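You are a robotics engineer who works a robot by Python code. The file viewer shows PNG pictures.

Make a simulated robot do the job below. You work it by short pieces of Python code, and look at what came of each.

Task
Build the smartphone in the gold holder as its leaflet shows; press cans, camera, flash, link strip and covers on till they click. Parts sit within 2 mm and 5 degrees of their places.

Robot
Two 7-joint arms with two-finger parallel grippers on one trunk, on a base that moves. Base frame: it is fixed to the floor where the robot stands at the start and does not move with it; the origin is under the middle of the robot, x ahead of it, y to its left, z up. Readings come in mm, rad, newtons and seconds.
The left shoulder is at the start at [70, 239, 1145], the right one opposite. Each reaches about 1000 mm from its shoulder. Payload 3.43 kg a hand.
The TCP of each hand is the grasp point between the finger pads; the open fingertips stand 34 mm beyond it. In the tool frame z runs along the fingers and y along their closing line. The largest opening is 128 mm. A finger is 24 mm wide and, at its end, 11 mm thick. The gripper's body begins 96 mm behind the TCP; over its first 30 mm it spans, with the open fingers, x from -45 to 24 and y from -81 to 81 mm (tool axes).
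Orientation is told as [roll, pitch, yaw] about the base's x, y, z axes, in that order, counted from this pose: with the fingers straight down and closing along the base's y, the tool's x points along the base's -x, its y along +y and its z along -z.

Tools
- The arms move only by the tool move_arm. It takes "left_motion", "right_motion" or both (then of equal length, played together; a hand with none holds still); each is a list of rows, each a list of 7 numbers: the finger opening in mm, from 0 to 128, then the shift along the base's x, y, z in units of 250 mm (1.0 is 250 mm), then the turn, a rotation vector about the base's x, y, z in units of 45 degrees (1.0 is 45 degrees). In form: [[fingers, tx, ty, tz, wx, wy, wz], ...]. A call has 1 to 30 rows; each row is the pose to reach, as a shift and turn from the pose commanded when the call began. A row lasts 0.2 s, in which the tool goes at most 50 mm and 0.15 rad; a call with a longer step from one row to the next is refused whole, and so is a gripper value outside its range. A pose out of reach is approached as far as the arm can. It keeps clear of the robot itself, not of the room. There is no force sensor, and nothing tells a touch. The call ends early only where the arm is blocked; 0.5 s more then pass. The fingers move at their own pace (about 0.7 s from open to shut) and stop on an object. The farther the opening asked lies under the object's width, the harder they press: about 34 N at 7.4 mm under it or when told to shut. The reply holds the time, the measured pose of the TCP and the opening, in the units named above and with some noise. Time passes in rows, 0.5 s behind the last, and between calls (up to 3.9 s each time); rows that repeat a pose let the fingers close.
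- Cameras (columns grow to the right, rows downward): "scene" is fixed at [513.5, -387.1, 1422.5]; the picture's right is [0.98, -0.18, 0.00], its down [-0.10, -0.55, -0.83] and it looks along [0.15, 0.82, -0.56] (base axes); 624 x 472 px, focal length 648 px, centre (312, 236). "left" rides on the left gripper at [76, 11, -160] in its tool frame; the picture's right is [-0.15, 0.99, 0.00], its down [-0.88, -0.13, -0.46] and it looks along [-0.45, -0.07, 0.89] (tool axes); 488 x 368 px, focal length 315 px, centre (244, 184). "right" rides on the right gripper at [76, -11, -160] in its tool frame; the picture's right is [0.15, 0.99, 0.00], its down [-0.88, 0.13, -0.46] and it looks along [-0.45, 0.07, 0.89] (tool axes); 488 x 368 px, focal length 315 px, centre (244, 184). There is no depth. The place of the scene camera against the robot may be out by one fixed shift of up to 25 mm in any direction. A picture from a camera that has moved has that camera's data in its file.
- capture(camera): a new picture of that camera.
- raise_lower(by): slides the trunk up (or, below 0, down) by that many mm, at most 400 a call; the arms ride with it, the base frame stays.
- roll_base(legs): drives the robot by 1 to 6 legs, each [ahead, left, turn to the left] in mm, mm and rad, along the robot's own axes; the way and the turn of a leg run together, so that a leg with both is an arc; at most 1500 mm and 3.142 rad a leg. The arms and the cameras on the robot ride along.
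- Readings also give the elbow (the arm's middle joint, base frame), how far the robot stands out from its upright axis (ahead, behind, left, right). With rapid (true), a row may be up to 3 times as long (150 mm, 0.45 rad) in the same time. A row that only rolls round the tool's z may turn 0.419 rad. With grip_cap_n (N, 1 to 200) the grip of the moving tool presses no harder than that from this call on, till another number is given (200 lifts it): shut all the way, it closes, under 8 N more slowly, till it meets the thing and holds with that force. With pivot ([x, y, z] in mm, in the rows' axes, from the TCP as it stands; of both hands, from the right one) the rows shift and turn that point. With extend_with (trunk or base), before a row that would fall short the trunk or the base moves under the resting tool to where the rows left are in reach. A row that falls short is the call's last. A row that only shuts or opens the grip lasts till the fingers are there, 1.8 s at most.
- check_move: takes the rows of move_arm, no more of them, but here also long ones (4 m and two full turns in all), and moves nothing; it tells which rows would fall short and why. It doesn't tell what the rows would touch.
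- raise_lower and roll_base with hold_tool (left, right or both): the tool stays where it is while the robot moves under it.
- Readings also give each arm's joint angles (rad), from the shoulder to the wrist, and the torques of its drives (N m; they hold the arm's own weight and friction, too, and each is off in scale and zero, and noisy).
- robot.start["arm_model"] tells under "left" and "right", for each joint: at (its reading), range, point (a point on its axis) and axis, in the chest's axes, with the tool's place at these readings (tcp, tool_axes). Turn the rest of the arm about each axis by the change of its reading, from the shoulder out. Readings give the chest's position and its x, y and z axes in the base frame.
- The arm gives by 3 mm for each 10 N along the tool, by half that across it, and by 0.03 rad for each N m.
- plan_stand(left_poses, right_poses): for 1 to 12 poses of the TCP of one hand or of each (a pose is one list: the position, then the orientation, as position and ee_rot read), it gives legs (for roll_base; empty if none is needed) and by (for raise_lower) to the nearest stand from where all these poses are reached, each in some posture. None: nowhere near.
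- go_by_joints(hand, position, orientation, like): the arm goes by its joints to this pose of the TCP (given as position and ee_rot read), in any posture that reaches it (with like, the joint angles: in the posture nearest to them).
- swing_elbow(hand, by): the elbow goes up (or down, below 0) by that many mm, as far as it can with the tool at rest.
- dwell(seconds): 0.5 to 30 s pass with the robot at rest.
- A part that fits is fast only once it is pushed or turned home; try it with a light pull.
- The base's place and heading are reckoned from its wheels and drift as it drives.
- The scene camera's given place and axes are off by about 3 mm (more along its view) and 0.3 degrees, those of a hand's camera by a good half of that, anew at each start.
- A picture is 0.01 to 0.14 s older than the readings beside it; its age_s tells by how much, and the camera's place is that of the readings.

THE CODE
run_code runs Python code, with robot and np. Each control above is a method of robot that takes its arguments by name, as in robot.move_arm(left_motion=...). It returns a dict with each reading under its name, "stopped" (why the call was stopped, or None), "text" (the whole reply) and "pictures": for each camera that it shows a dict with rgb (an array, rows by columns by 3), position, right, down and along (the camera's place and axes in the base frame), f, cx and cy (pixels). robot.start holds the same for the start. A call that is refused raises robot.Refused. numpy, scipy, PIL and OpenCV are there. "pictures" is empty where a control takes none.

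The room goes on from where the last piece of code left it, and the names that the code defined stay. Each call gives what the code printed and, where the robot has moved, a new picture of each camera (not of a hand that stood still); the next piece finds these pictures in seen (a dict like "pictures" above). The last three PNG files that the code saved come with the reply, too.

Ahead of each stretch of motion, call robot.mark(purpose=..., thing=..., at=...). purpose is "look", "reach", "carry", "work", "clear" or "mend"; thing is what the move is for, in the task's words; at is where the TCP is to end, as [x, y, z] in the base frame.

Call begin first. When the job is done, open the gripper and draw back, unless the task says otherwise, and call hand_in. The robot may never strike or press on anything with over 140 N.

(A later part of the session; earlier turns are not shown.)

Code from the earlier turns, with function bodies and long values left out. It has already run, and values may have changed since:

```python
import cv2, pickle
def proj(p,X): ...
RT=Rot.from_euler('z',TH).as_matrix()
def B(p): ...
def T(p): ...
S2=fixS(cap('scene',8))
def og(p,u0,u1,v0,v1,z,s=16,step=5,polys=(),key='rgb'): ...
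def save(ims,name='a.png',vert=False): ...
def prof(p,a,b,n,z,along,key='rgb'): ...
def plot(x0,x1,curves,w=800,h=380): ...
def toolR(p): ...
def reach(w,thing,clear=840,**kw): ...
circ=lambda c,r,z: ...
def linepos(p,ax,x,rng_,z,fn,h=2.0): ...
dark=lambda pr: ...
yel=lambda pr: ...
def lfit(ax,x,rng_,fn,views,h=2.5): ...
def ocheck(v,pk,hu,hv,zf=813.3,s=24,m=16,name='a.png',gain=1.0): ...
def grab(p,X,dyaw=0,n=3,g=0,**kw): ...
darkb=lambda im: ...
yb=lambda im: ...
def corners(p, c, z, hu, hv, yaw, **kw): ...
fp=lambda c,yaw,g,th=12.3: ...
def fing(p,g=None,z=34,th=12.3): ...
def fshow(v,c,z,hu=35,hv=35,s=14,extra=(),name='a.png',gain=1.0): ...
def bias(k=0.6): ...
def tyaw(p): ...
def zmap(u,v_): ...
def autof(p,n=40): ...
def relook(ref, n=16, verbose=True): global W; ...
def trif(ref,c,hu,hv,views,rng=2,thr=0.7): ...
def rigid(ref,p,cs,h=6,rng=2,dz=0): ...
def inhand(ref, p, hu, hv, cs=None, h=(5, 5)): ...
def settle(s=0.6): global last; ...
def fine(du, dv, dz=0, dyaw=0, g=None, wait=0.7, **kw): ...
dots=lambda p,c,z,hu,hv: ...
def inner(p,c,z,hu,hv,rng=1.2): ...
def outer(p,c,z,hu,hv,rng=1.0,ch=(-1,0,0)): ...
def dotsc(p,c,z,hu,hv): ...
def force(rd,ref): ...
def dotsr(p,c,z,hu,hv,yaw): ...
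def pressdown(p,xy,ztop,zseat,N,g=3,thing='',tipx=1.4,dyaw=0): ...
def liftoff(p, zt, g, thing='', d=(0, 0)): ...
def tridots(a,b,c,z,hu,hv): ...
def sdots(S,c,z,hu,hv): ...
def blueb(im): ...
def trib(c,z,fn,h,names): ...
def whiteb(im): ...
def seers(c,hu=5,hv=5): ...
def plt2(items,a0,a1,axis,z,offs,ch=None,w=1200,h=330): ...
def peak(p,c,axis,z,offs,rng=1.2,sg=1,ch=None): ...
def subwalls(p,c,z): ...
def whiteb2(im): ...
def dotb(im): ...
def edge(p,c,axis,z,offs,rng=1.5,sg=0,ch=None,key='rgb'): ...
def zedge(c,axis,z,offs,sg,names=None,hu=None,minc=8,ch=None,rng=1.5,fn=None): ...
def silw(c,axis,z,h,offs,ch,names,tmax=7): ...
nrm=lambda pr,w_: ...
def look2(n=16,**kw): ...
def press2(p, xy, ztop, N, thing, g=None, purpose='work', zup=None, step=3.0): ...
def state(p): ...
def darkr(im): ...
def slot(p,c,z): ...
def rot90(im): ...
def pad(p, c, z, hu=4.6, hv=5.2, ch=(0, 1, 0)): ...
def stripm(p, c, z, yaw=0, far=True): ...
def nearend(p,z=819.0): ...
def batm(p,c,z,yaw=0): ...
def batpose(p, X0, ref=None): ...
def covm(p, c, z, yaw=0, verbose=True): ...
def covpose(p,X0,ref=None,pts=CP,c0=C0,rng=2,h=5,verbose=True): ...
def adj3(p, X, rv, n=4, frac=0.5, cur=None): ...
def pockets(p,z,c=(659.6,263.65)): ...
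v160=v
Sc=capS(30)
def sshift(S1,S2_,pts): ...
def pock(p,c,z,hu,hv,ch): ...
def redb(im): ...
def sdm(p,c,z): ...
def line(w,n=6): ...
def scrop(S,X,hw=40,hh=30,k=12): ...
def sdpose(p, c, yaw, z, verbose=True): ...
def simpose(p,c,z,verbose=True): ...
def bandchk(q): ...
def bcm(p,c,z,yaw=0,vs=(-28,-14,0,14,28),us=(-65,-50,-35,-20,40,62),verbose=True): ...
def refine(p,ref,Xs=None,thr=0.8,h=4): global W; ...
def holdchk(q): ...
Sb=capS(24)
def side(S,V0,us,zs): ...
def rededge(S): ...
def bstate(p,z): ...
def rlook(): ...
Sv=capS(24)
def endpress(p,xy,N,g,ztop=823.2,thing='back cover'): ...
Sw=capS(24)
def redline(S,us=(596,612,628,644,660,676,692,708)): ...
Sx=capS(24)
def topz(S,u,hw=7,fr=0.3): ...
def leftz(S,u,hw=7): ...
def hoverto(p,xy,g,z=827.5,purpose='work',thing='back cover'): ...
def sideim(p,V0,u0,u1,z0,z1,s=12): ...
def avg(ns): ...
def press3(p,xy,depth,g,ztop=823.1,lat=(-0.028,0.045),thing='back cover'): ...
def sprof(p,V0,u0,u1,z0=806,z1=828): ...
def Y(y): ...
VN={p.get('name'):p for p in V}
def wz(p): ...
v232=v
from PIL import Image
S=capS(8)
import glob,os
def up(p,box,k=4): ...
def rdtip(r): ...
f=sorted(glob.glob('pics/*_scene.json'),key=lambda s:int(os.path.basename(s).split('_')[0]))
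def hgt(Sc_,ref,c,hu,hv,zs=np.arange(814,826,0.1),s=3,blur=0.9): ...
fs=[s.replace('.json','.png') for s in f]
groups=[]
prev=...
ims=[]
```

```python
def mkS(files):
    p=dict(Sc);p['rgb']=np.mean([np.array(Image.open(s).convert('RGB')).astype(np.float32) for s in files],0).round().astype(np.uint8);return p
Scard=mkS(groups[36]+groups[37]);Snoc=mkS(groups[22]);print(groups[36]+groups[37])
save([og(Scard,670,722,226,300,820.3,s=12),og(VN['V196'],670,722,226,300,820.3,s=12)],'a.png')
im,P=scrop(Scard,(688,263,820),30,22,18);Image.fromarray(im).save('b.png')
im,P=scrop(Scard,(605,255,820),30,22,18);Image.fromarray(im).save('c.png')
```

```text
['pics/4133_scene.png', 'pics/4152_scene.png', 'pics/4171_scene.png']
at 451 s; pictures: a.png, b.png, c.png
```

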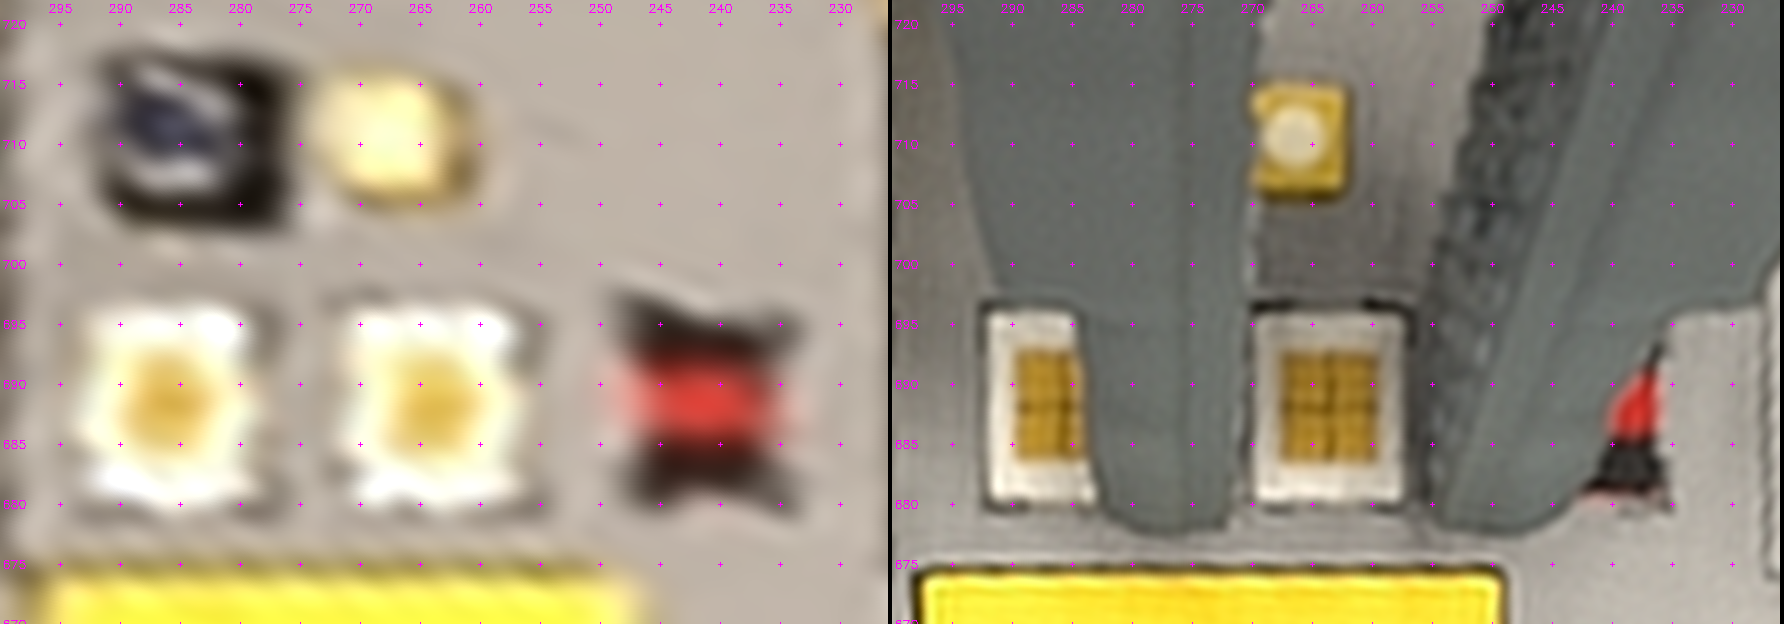

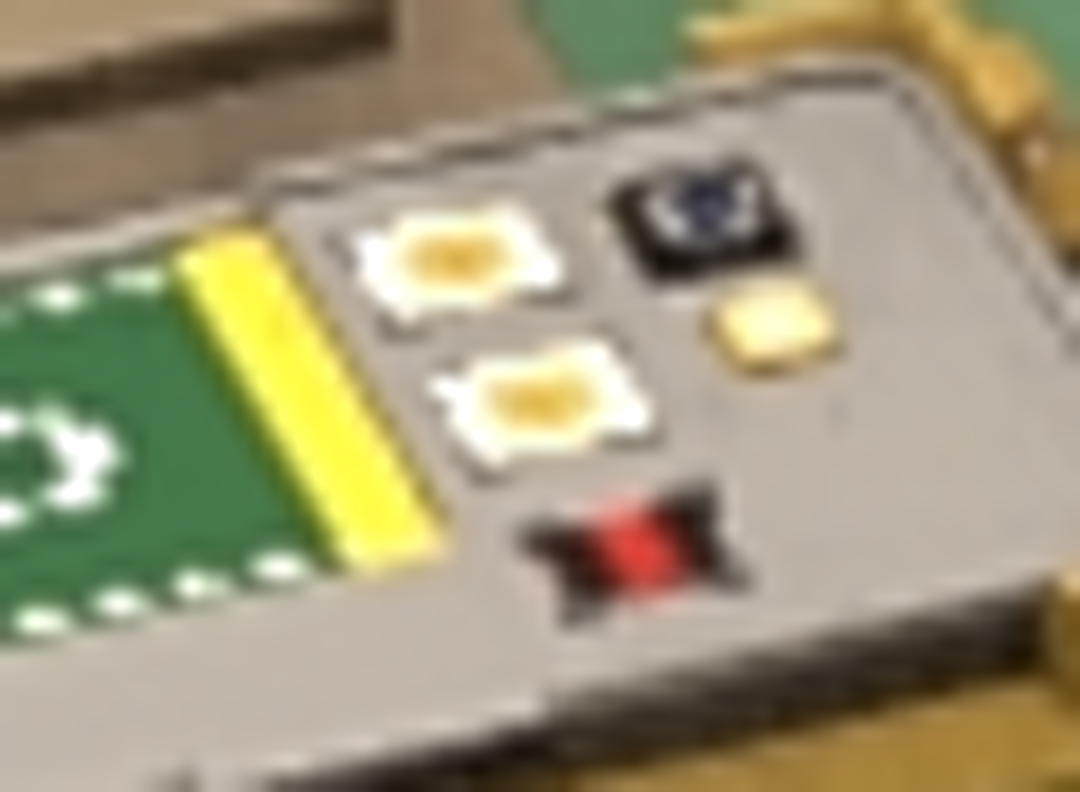

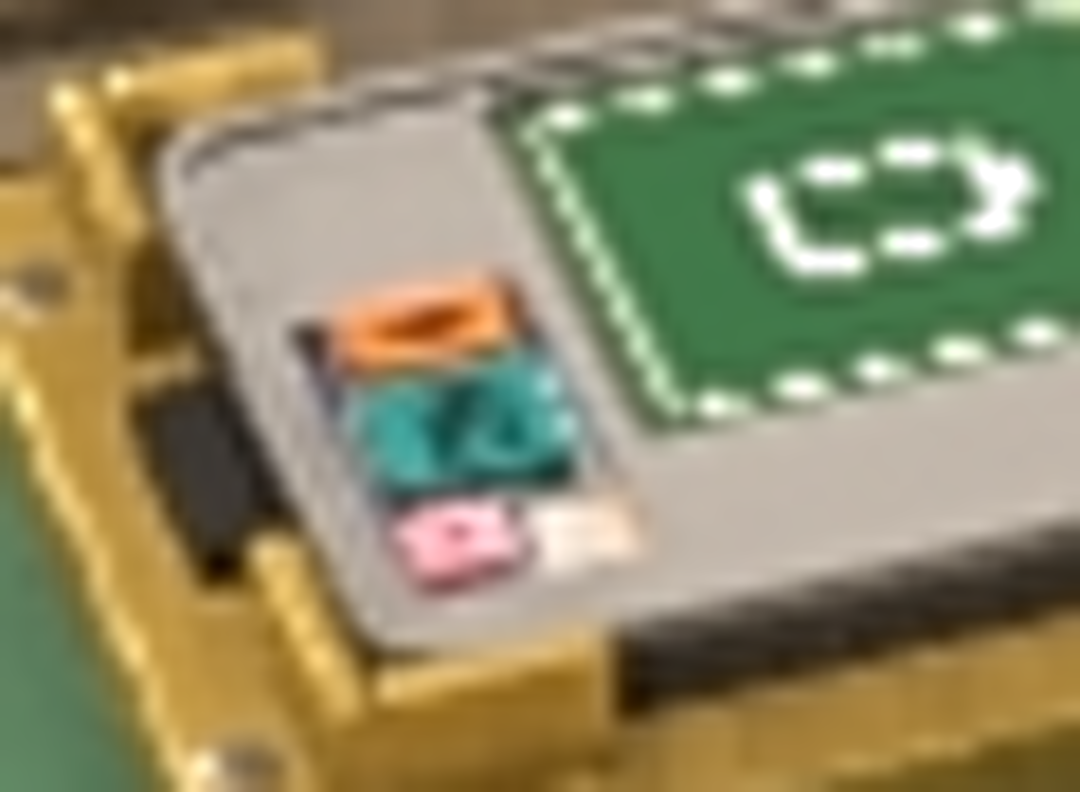

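```python
zs=np.arange(830,812,-0.05)
def sp(S_,u0,u1): 
    y=side(S_,224.75,np.arange(u0,u1,0.4),zs);return y
ims=[]
for u0,u1 in((608,640),(680,712)):
    for ch in (0,1):
        cur=[(sp(S_,u0,u1)[::-1,ch],n) for n,S_ in(('nocover',Scard),('rest Sv',Sv),('held',S),('Sb',Sb))]
        ims.append(plot(812,830,cur,w=800,h=330))
Image.fromarray(np.vstack([np.hstack(ims[:2]),np.hstack(ims[2:])])).save('a.png')
cur=[(sp(S_,648,672)[::-1,1],n) for n,S_ in(('nocover notch',Scard),('Sw notch',Sw),('Sx notch',Sx))]+[(sp(Sx,608,640)[::-1,1],'Sx rim')]
cur2=[(sp(S_,648,672)[::-1,0],n) for n,S_ in(('nocover notch',Scard),('Sw notch',Sw),('Sx notch',Sx))]+[(sp(Sx,608,640)[::-1,0],'Sx rim')]
save([plot(812,830,cur2),plot(812,830,cur)],'b.png')
im,P=scrop(Sx,(640,226,820),45,25,14);Image.fromarray(im).save('c.png')
```

```text
at 451 s; pictures: a.png, b.png, c.png
```

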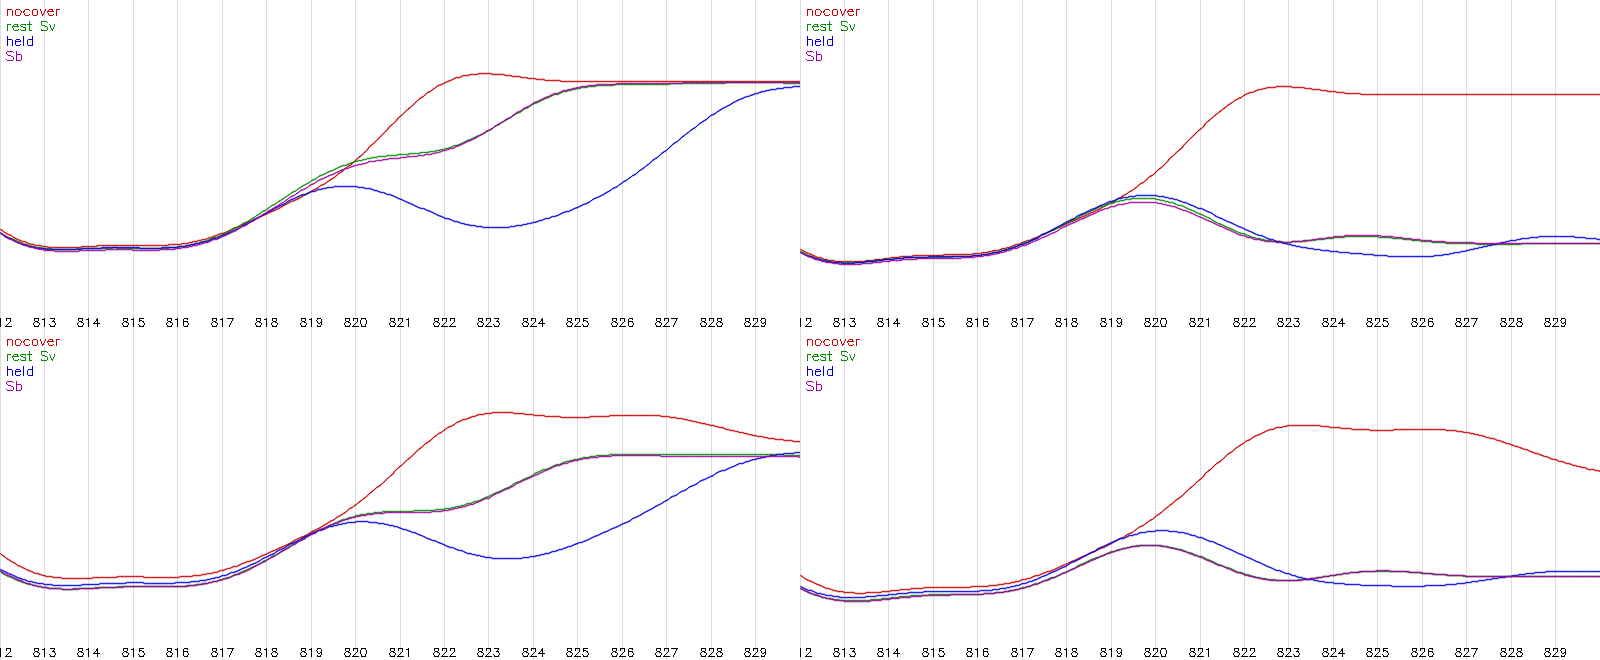

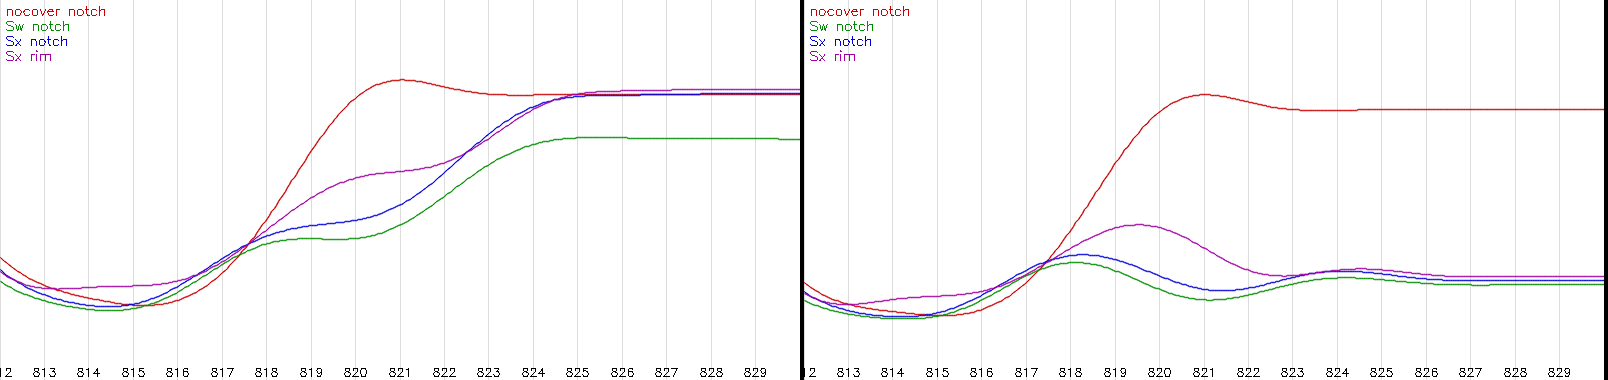

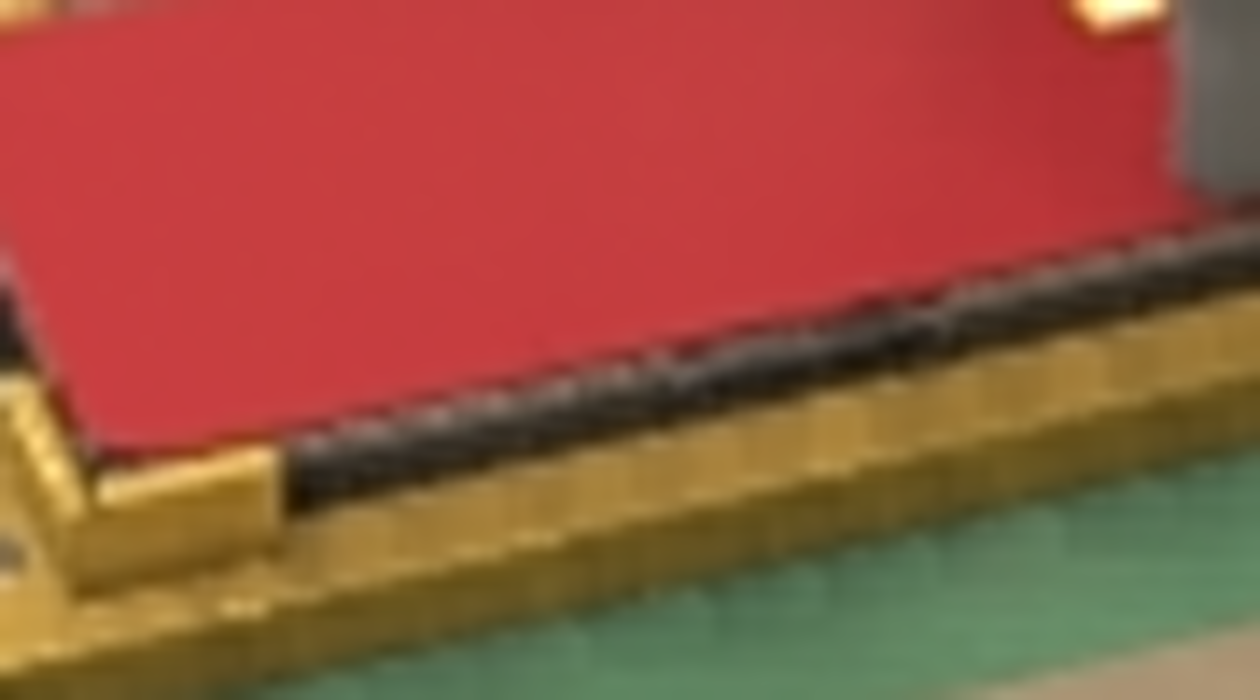

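```python
def cross(x,y,lv,lo,hi):
    m=(x>=lo)&(x<=hi);x=x[m];y=y[m]-lv;i=np.where(y[:-1]*y[1:]<=0)[0]
    if not len(i): return np.nan
    i=i[0];return x[i]+(x[i+1]-x[i])*y[i]/(y[i]-y[i+1])
ims=[]
for n in ['V197','V198','V199']:
    p=VN[n];C=T(p['position'])
    for (cu,cv,hw) in((686,486.9,7.4),(686,469.9,5.1)):
        x=np.linspace(-11,11,441)
        pu=prof(p,(cu-11,cv),(cu+11,cv),441,810.5,[[0,d] for d in np.linspace(-hw+2,hw-2,15)])
        pv=prof(p,(cu,cv-11),(cu,cv+11),441,810.5,[[d,0] for d in np.linspace(-hw+2,hw-3,15)])
        g=pu[:,1];pad=np.median(g[abs(x)<hw-2.5]);red=np.median(g[(x<-hw-2)&(x>-hw-3.5)]);lv=(pad+red)/2
        un=cross(x,g,lv,-hw-2,-hw+2);uf=cross(x,g,(pad+0.5*red)/2,hw-3,hw+2)
        v0=cross(x,pv[:,1],lv,-hw-1.2,-hw+2);v1=cross(x,pv[:,1],lv,hw-2,hw+1.2)
        sl=(cu+hw-C[0])/(C[2]-810.5)
        print(n,'w %.2f see %.2f slope %.2f t %.2f'%(v1-v0,uf-un,sl,(v1-v0-(uf-un))/sl),'camV',round(C[1],1))
        if n!='V199': ims.append(plot(-11,11,[(pu[:,0],'U R'),(pu[:,1],'U G'),(pv[:,0],'V R'),(pv[:,1],'V G')]))
Image.fromarray(np.vstack([np.hstack(ims[:2]),np.hstack(ims[2:])])).save('a.png')
```

```text
V197 w 15.26 see 13.95 slope 0.64 t 2.04 camV 479.4
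V197 w 10.41 see 9.24 slope 0.63 t 1.86 camV 479.4
V198 w 14.54 see 14.08 slope 0.69 t 0.66 camV 479.3
V198 w 9.90 see 9.22 slope 0.68 t 0.99 camV 479.3
V199 w 11.79 see 14.02 slope 0.69 t -3.22 camV 478.2
V199 w 9.86 see 9.25 slope 0.68 t 0.89 camV 478.2
at 451 s; pictures: a.png
```

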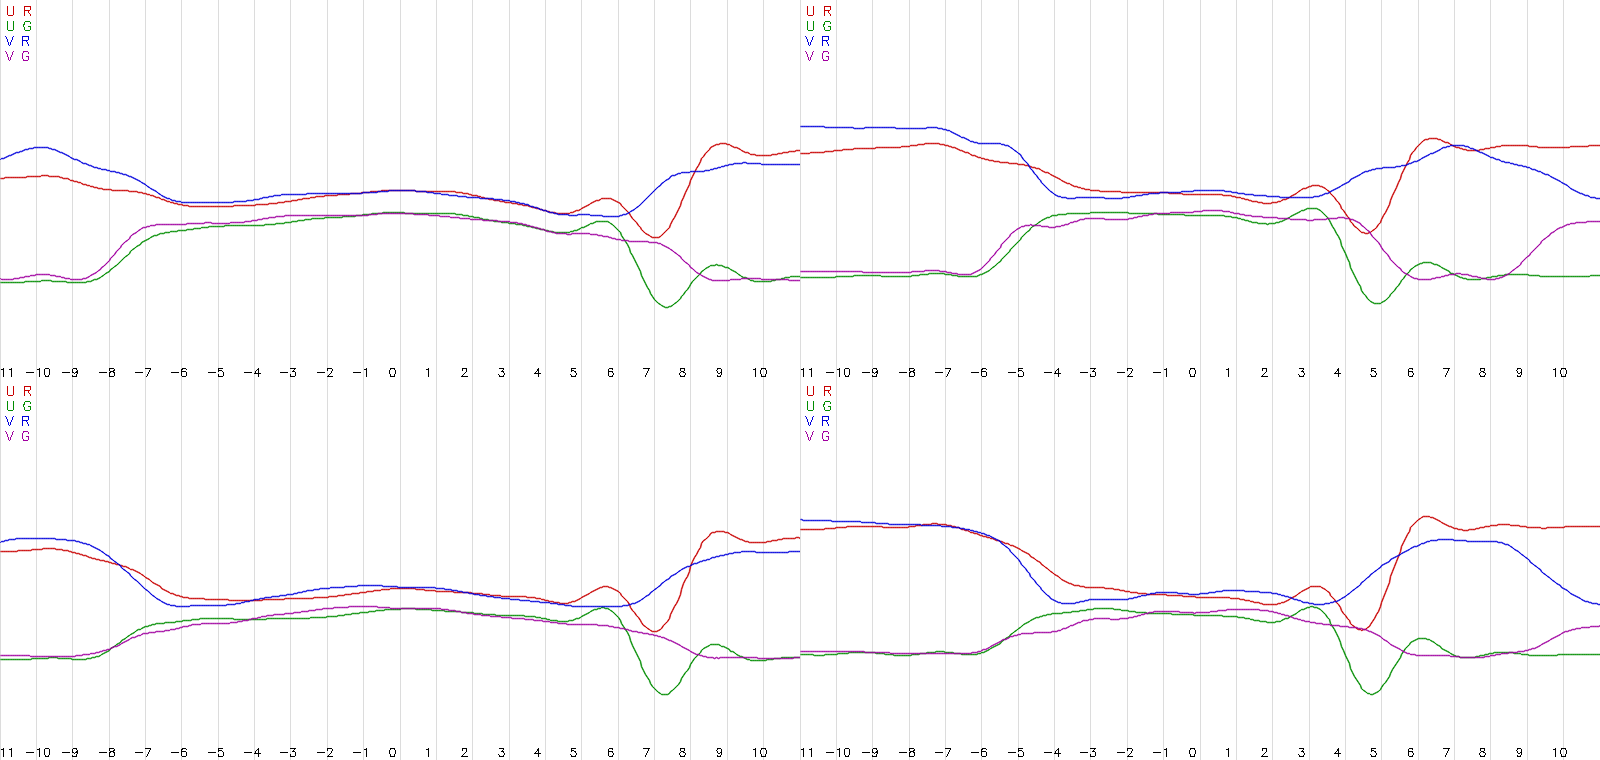

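```python
Sfull=mkS(groups[35]+groups[34]+groups[31]+groups[30]+groups[27]+groups[26])
def crop(S_,b,k=6): return cv2.resize(np.clip(S_['rgb'][b[1]:b[3],b[0]:b[2]],0,255).astype(np.uint8),None,fx=k,fy=k,interpolation=cv2.INTER_CUBIC)
save([crop(Sfull,(170,170,330,280),5),crop(Sx,(170,170,330,280),5)],'a.png')
save([crop(S2,(170,170,330,280),5),crop(Sw,(170,170,330,280),5)],'b.png')
Image.fromarray(np.array(up(VN['V197'],(0,0,488,368),3))).save('c.png')
```

```text
at 451 s; pictures: a.png, b.png, c.png
```

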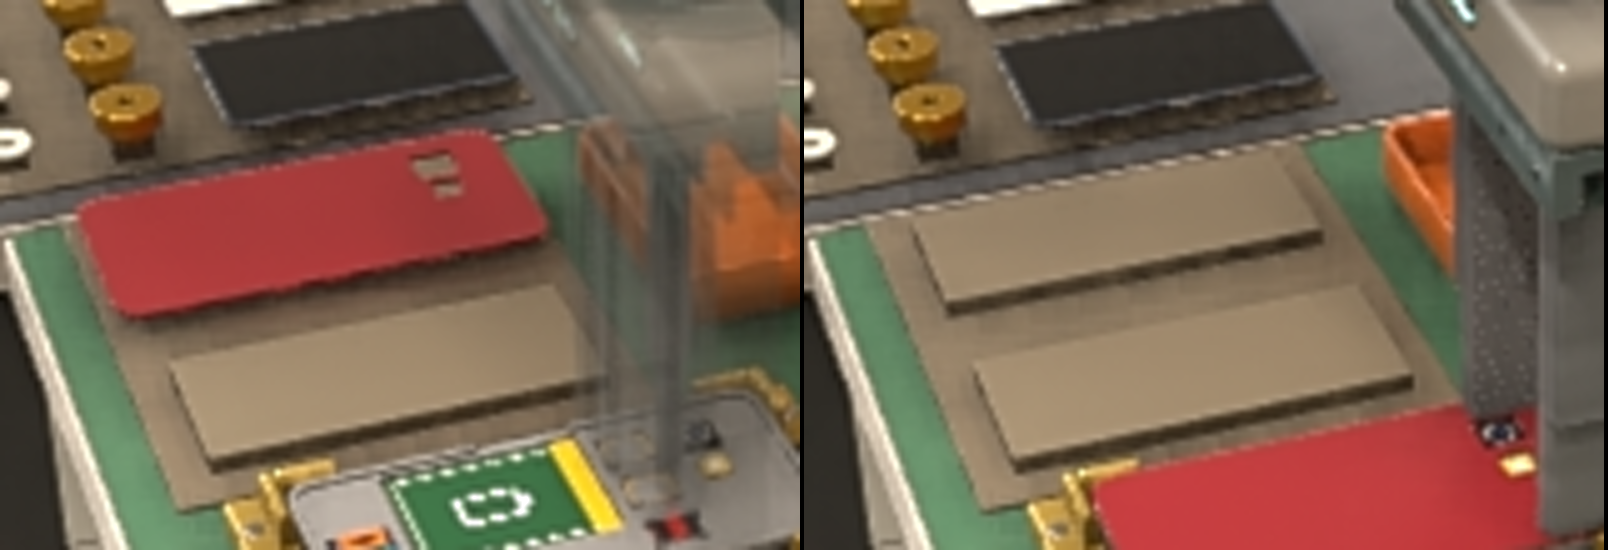

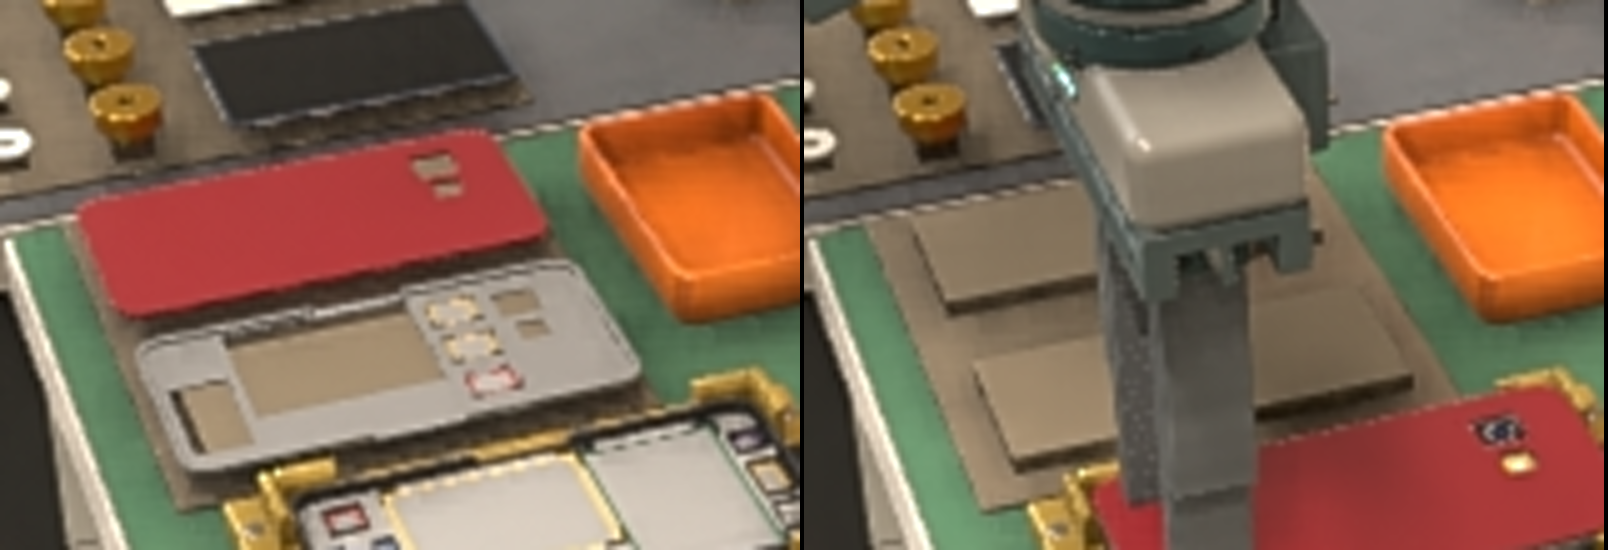

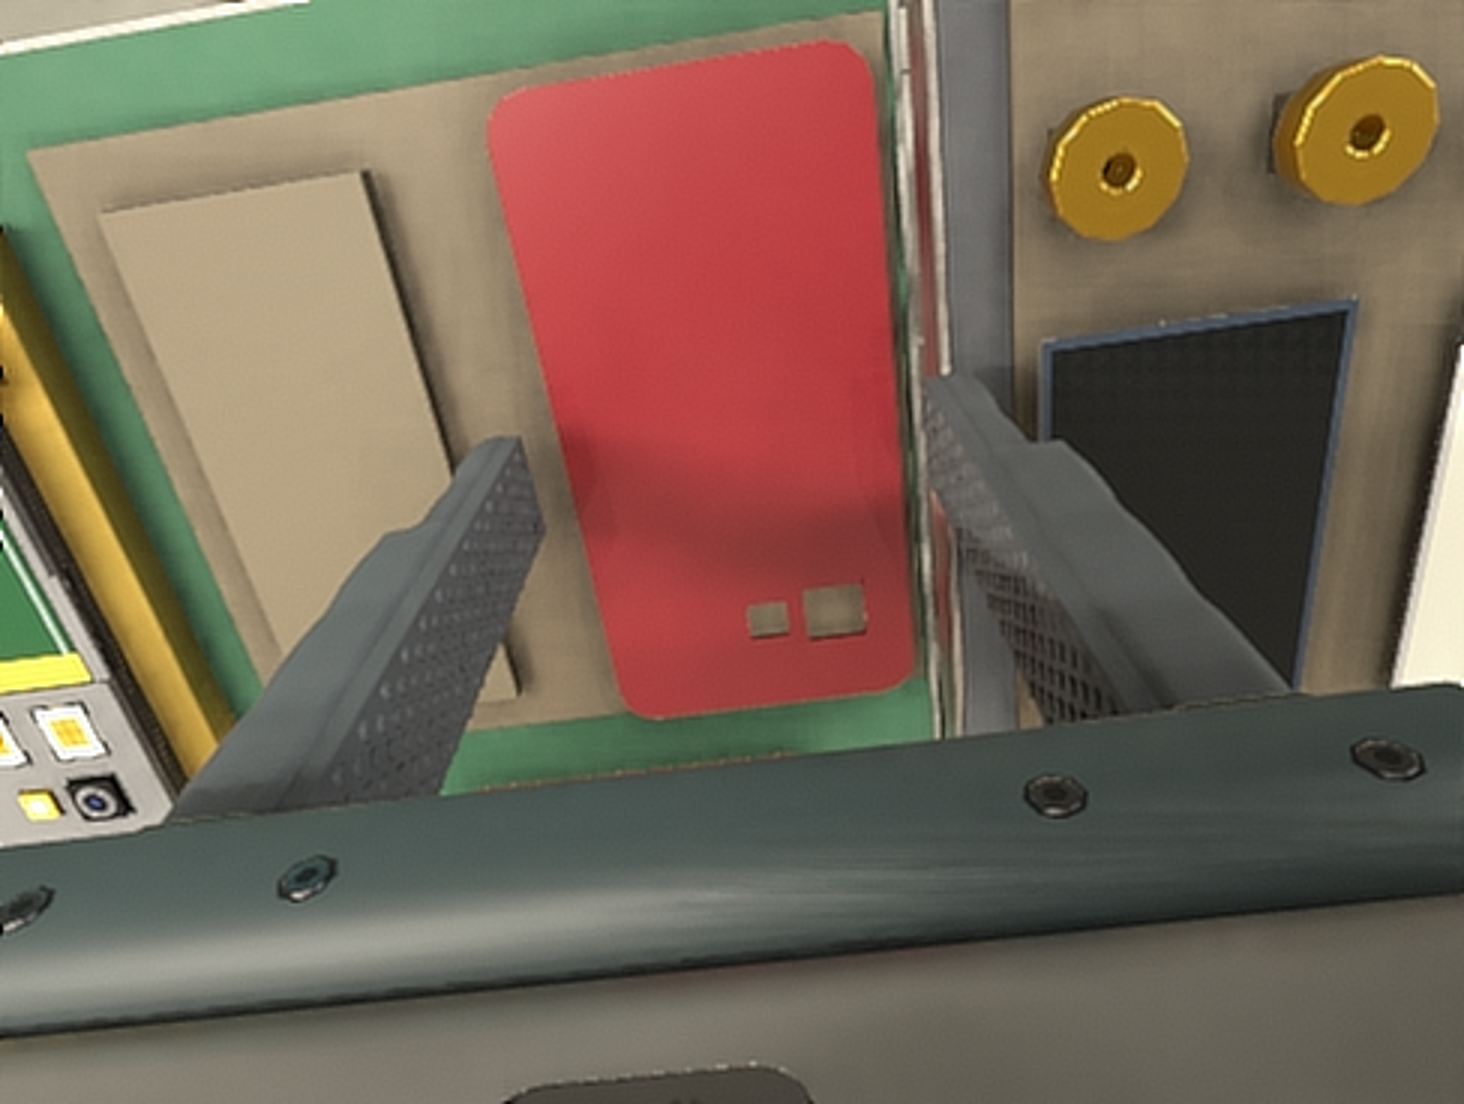

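```python
def sideim(S_,V0,u0,u1,z0,z1,su=8,sz=24):
    us=np.arange(u0,u1,1/su);zs=np.arange(z1,z0,-1/sz)
    X=np.array(np.stack([np.broadcast_to(us,(len(zs),len(us))),np.full((len(zs),len(us)),V0),np.broadcast_to(zs[:,None],(len(zs),len(us)))],-1))@RT.T
    uv=(proj(S_,X)-0.5).astype(np.float32)
    im=cv2.remap(S_['rgb'].astype(np.float32),uv[...,0],uv[...,1],cv2.INTER_LANCZOS4)
    im=np.ascontiguousarray(np.clip(im*1.3,0,255).astype(np.uint8))
    for u in np.arange(np.ceil(u0/10)*10,u1,10):
        c=int((u-u0)*su);cv2.line(im,(c,0),(c,8),(255,255,0));cv2.putText(im,'%d'%u,(c-12,20),0,0.4,(255,255,0))
    for z in np.arange(np.ceil(z0),z1):
        r=int((z1-z)*sz);cv2.line(im,(0,r),(8,r),(255,255,0));cv2.putText(im,'%d'%z,(10,r+4),0,0.4,(255,255,0))
    return im
save([sideim(Sfull,427.6,550,720,803,815),sideim(Sx,224.75,574,744,815,827),sideim(Sw,224.75,574,744,815,827),sideim(Scard,224.75,574,744,815,827)],'a.png',vert=True)
```

```text
at 451 s; pictures: a.png
```

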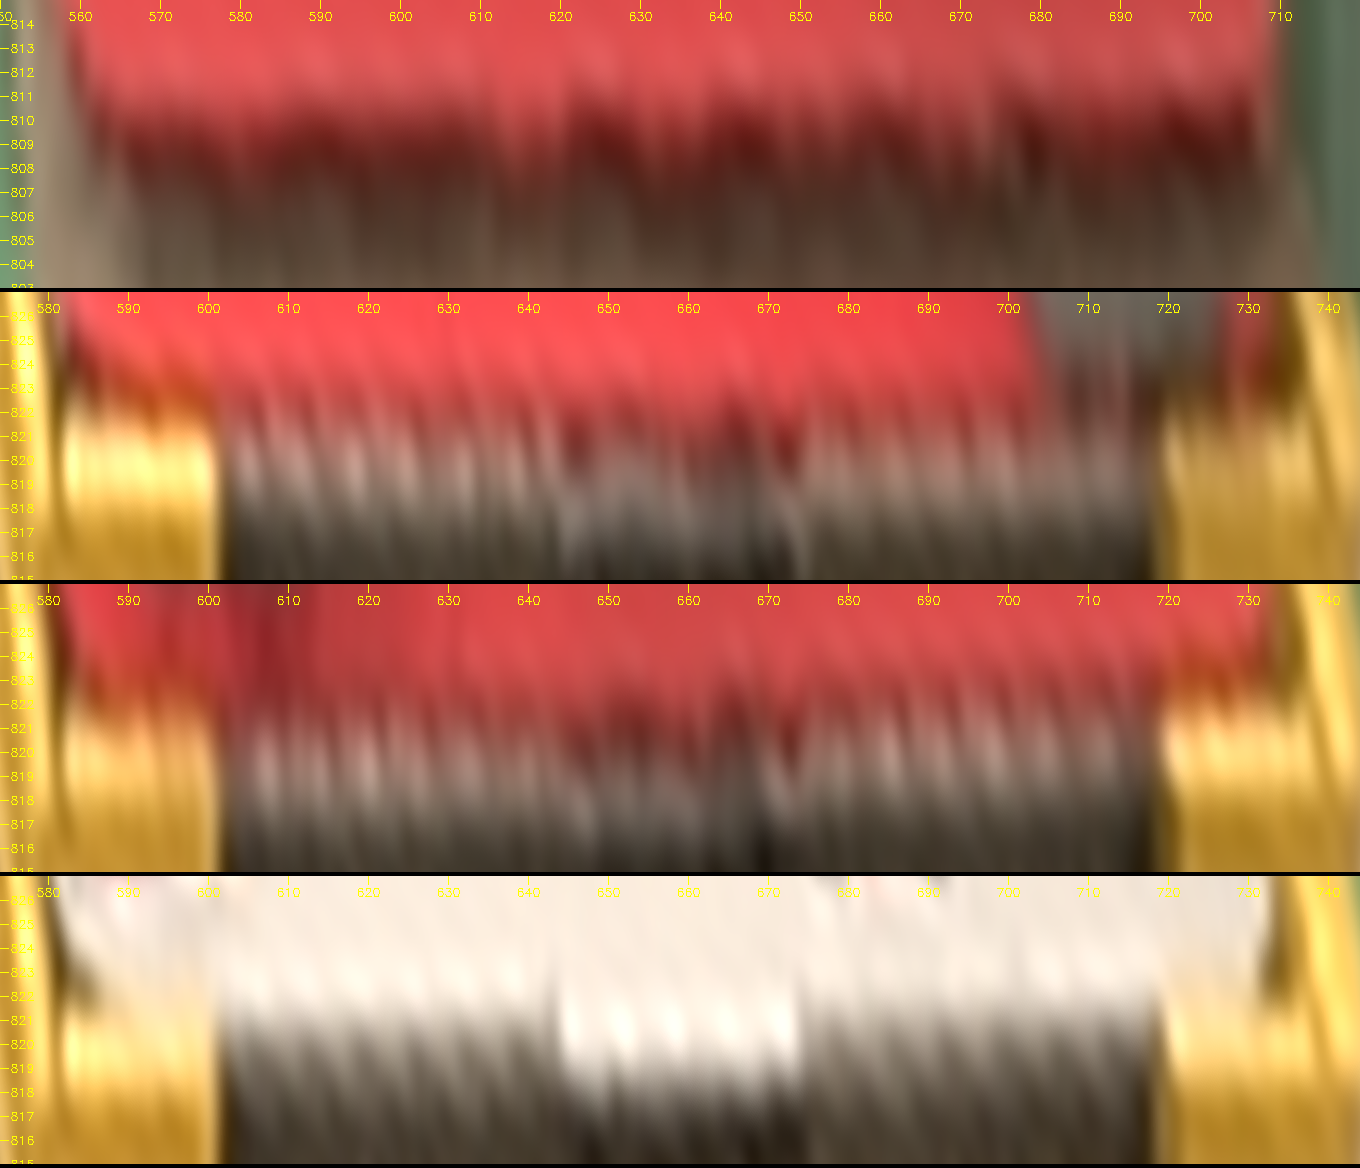

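```python
Yw=np.array([0.299,0.587,0.114])
def vprof(p,u0,u1,v0,v1,z,slope=0):
    n=int((v1-v0)*20)+1;um=(u0+u1)/2
    return np.linspace(v0,v1,n),prof(p,(um,v0),(um,v1),n,z,[[d,d*slope] for d in np.linspace(-(u1-u0)/2,(u1-u0)/2,120)])
ims=[]
for (v0,v1) in((332,350),(392,410),(427,445),(488,506)):
    cur=[]
    for n,p in(('Sx',Sx),('V197',VN['V197']),('v232',v232),('V153',VN['V153'])):
        x,y=vprof(p,590,625,v0,v1,808.5);cur.append((y@Yw,n))
    ims.append(plot(v0,v1,cur))
Image.fromarray(np.vstack([np.hstack(ims[:2]),np.hstack(ims[2:])])).save('a.png')
ims=[]
for (v0,v1) in((418,436),(496,514)):
    cur=[]
    for n,p in(('Sfull',Sfull),('V197',VN['V197']),('V153',VN['V153'])):
        x,y=vprof(p,615,655,v0,v1,810.5);cur.append((y@Yw,n))
    x,y=vprof(Sfull,615,655,v0,v1,810.5);cur.append((y[:,0]-y[:,1]+30,'S red'))
    x,y=vprof(VN['V197'],615,655,v0,v1,810.5);cur.append((y[:,0]-y[:,1]+30,'V197 red'))
    ims.append(plot(v0,v1,cur))
save(ims,'b.png')
print(T(S2['position']))
```

```text
[ 416.12 -487.38 1412.4 ]
at 451 s; pictures: a.png, b.png
```

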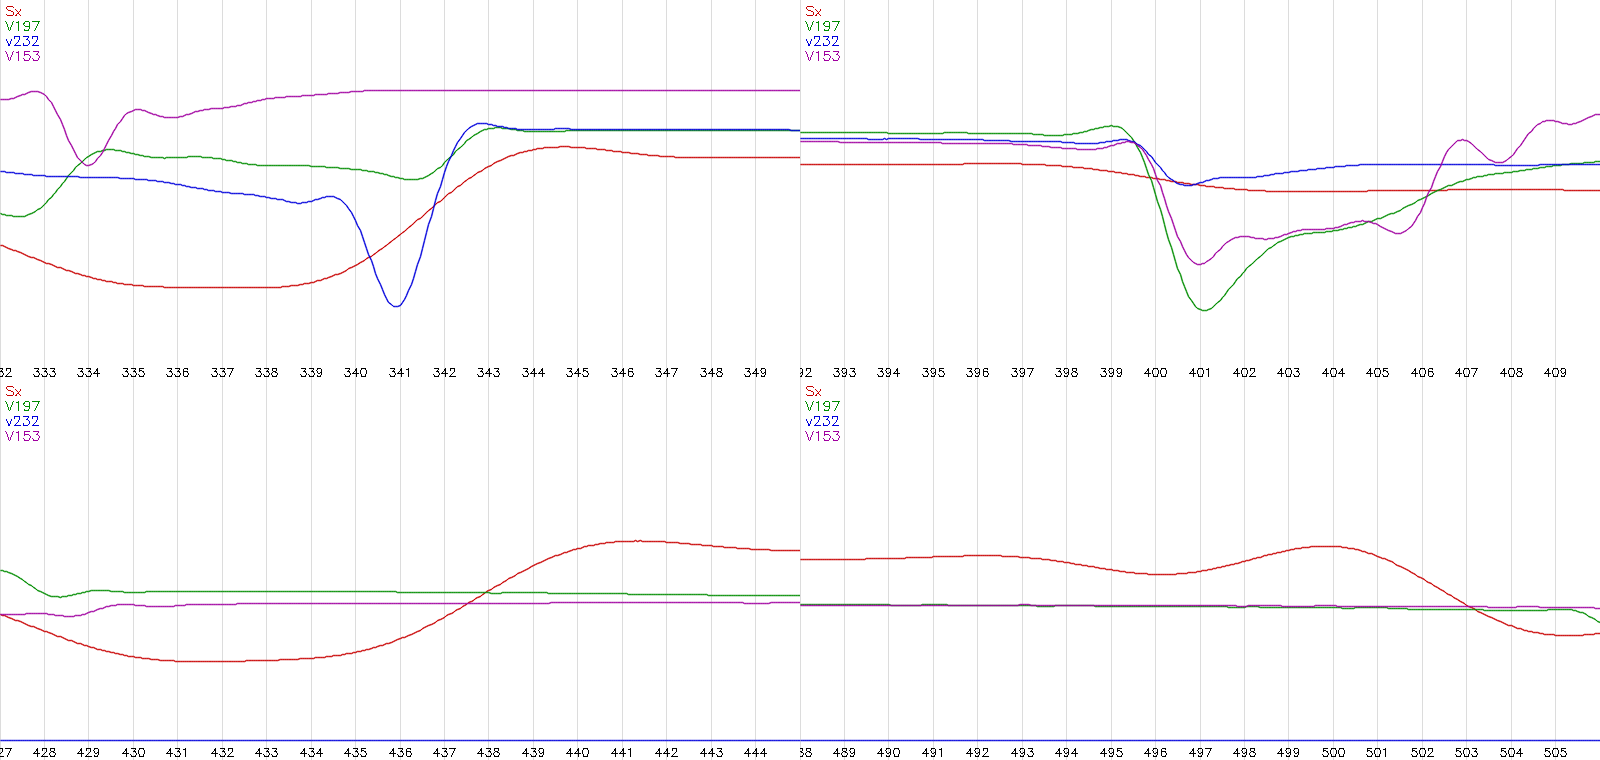

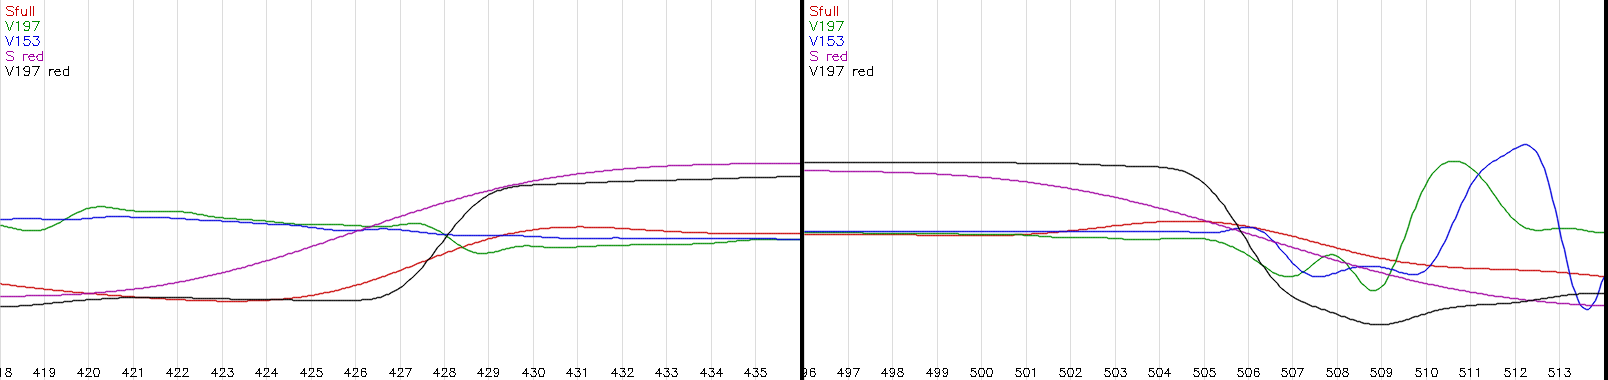

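```python
def uprof(p,u0,u1,v0,v1,z):
    n=int((u1-u0)*20)+1;vm=(v0+v1)/2
    return np.linspace(u0,u1,n),prof(p,(u0,vm),(u1,vm),n,z,[[0,d] for d in np.linspace(-(v1-v0)/2,(v1-v0)/2,40)])
ims=[]
x,y=uprof(VN['V197'],686,700,482,491,810.5);x,y2=uprof(VN['V198'],686,700,482,491,810.5);x,y3=uprof(VN['V197'],683.6,697.6,467,472.5,810.5)
ims.append(plot(686,700,[(y@Yw,'V197 cam hole'),(y2@Yw,'V198'),(y3@Yw,'V197 flash hole')]))
x,y=uprof(VN['V153'],686,700,386,395,809.5);x,y2=uprof(VN['V154'],686,700,386,395,809.5);x,y3=uprof(VN['V153'],683.6,697.6,371,376.5,809.5)
ims.append(plot(686,700,[(y@Yw,'V153 mid cam hole'),(y2@Yw,'V154'),(y3@Yw,'flash hole')]))
x,y=uprof(VN['V153'],702,716,355,385,809.5);x,y2=uprof(v160,726,740,248,278,819.0)
ims.append(plot(702,716,[(y@Yw,'V153 far rim'),(y2@Yw,'v160 far rim (+24)')]))
x,y=uprof(VN['V153'],644,658,365,395,809.5)
ims.append(plot(644,658,[(y@Yw,'V153 battery window far wall')]))
Image.fromarray(np.vstack([np.hstack(ims[:2]),np.hstack(ims[2:])])).save('a.png')
save([og(VN['V153'],670,716,360,412,809.5,s=16),og(VN['V197'],670,716,456,508,810.5,s=16)],'b.png')
print(T(VN['V153']['position']),T(VN['V197']['position']),T(VN['V154']['position']),T(VN['V198']['position']))
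```

```text
[ 560.08  383.5  1011.49] [ 560.93  479.36 1017.23] [ 560.62  381.97 1002.04] [ 561.01  479.27 1001.87]
at 451 s; pictures: a.png, b.png
```

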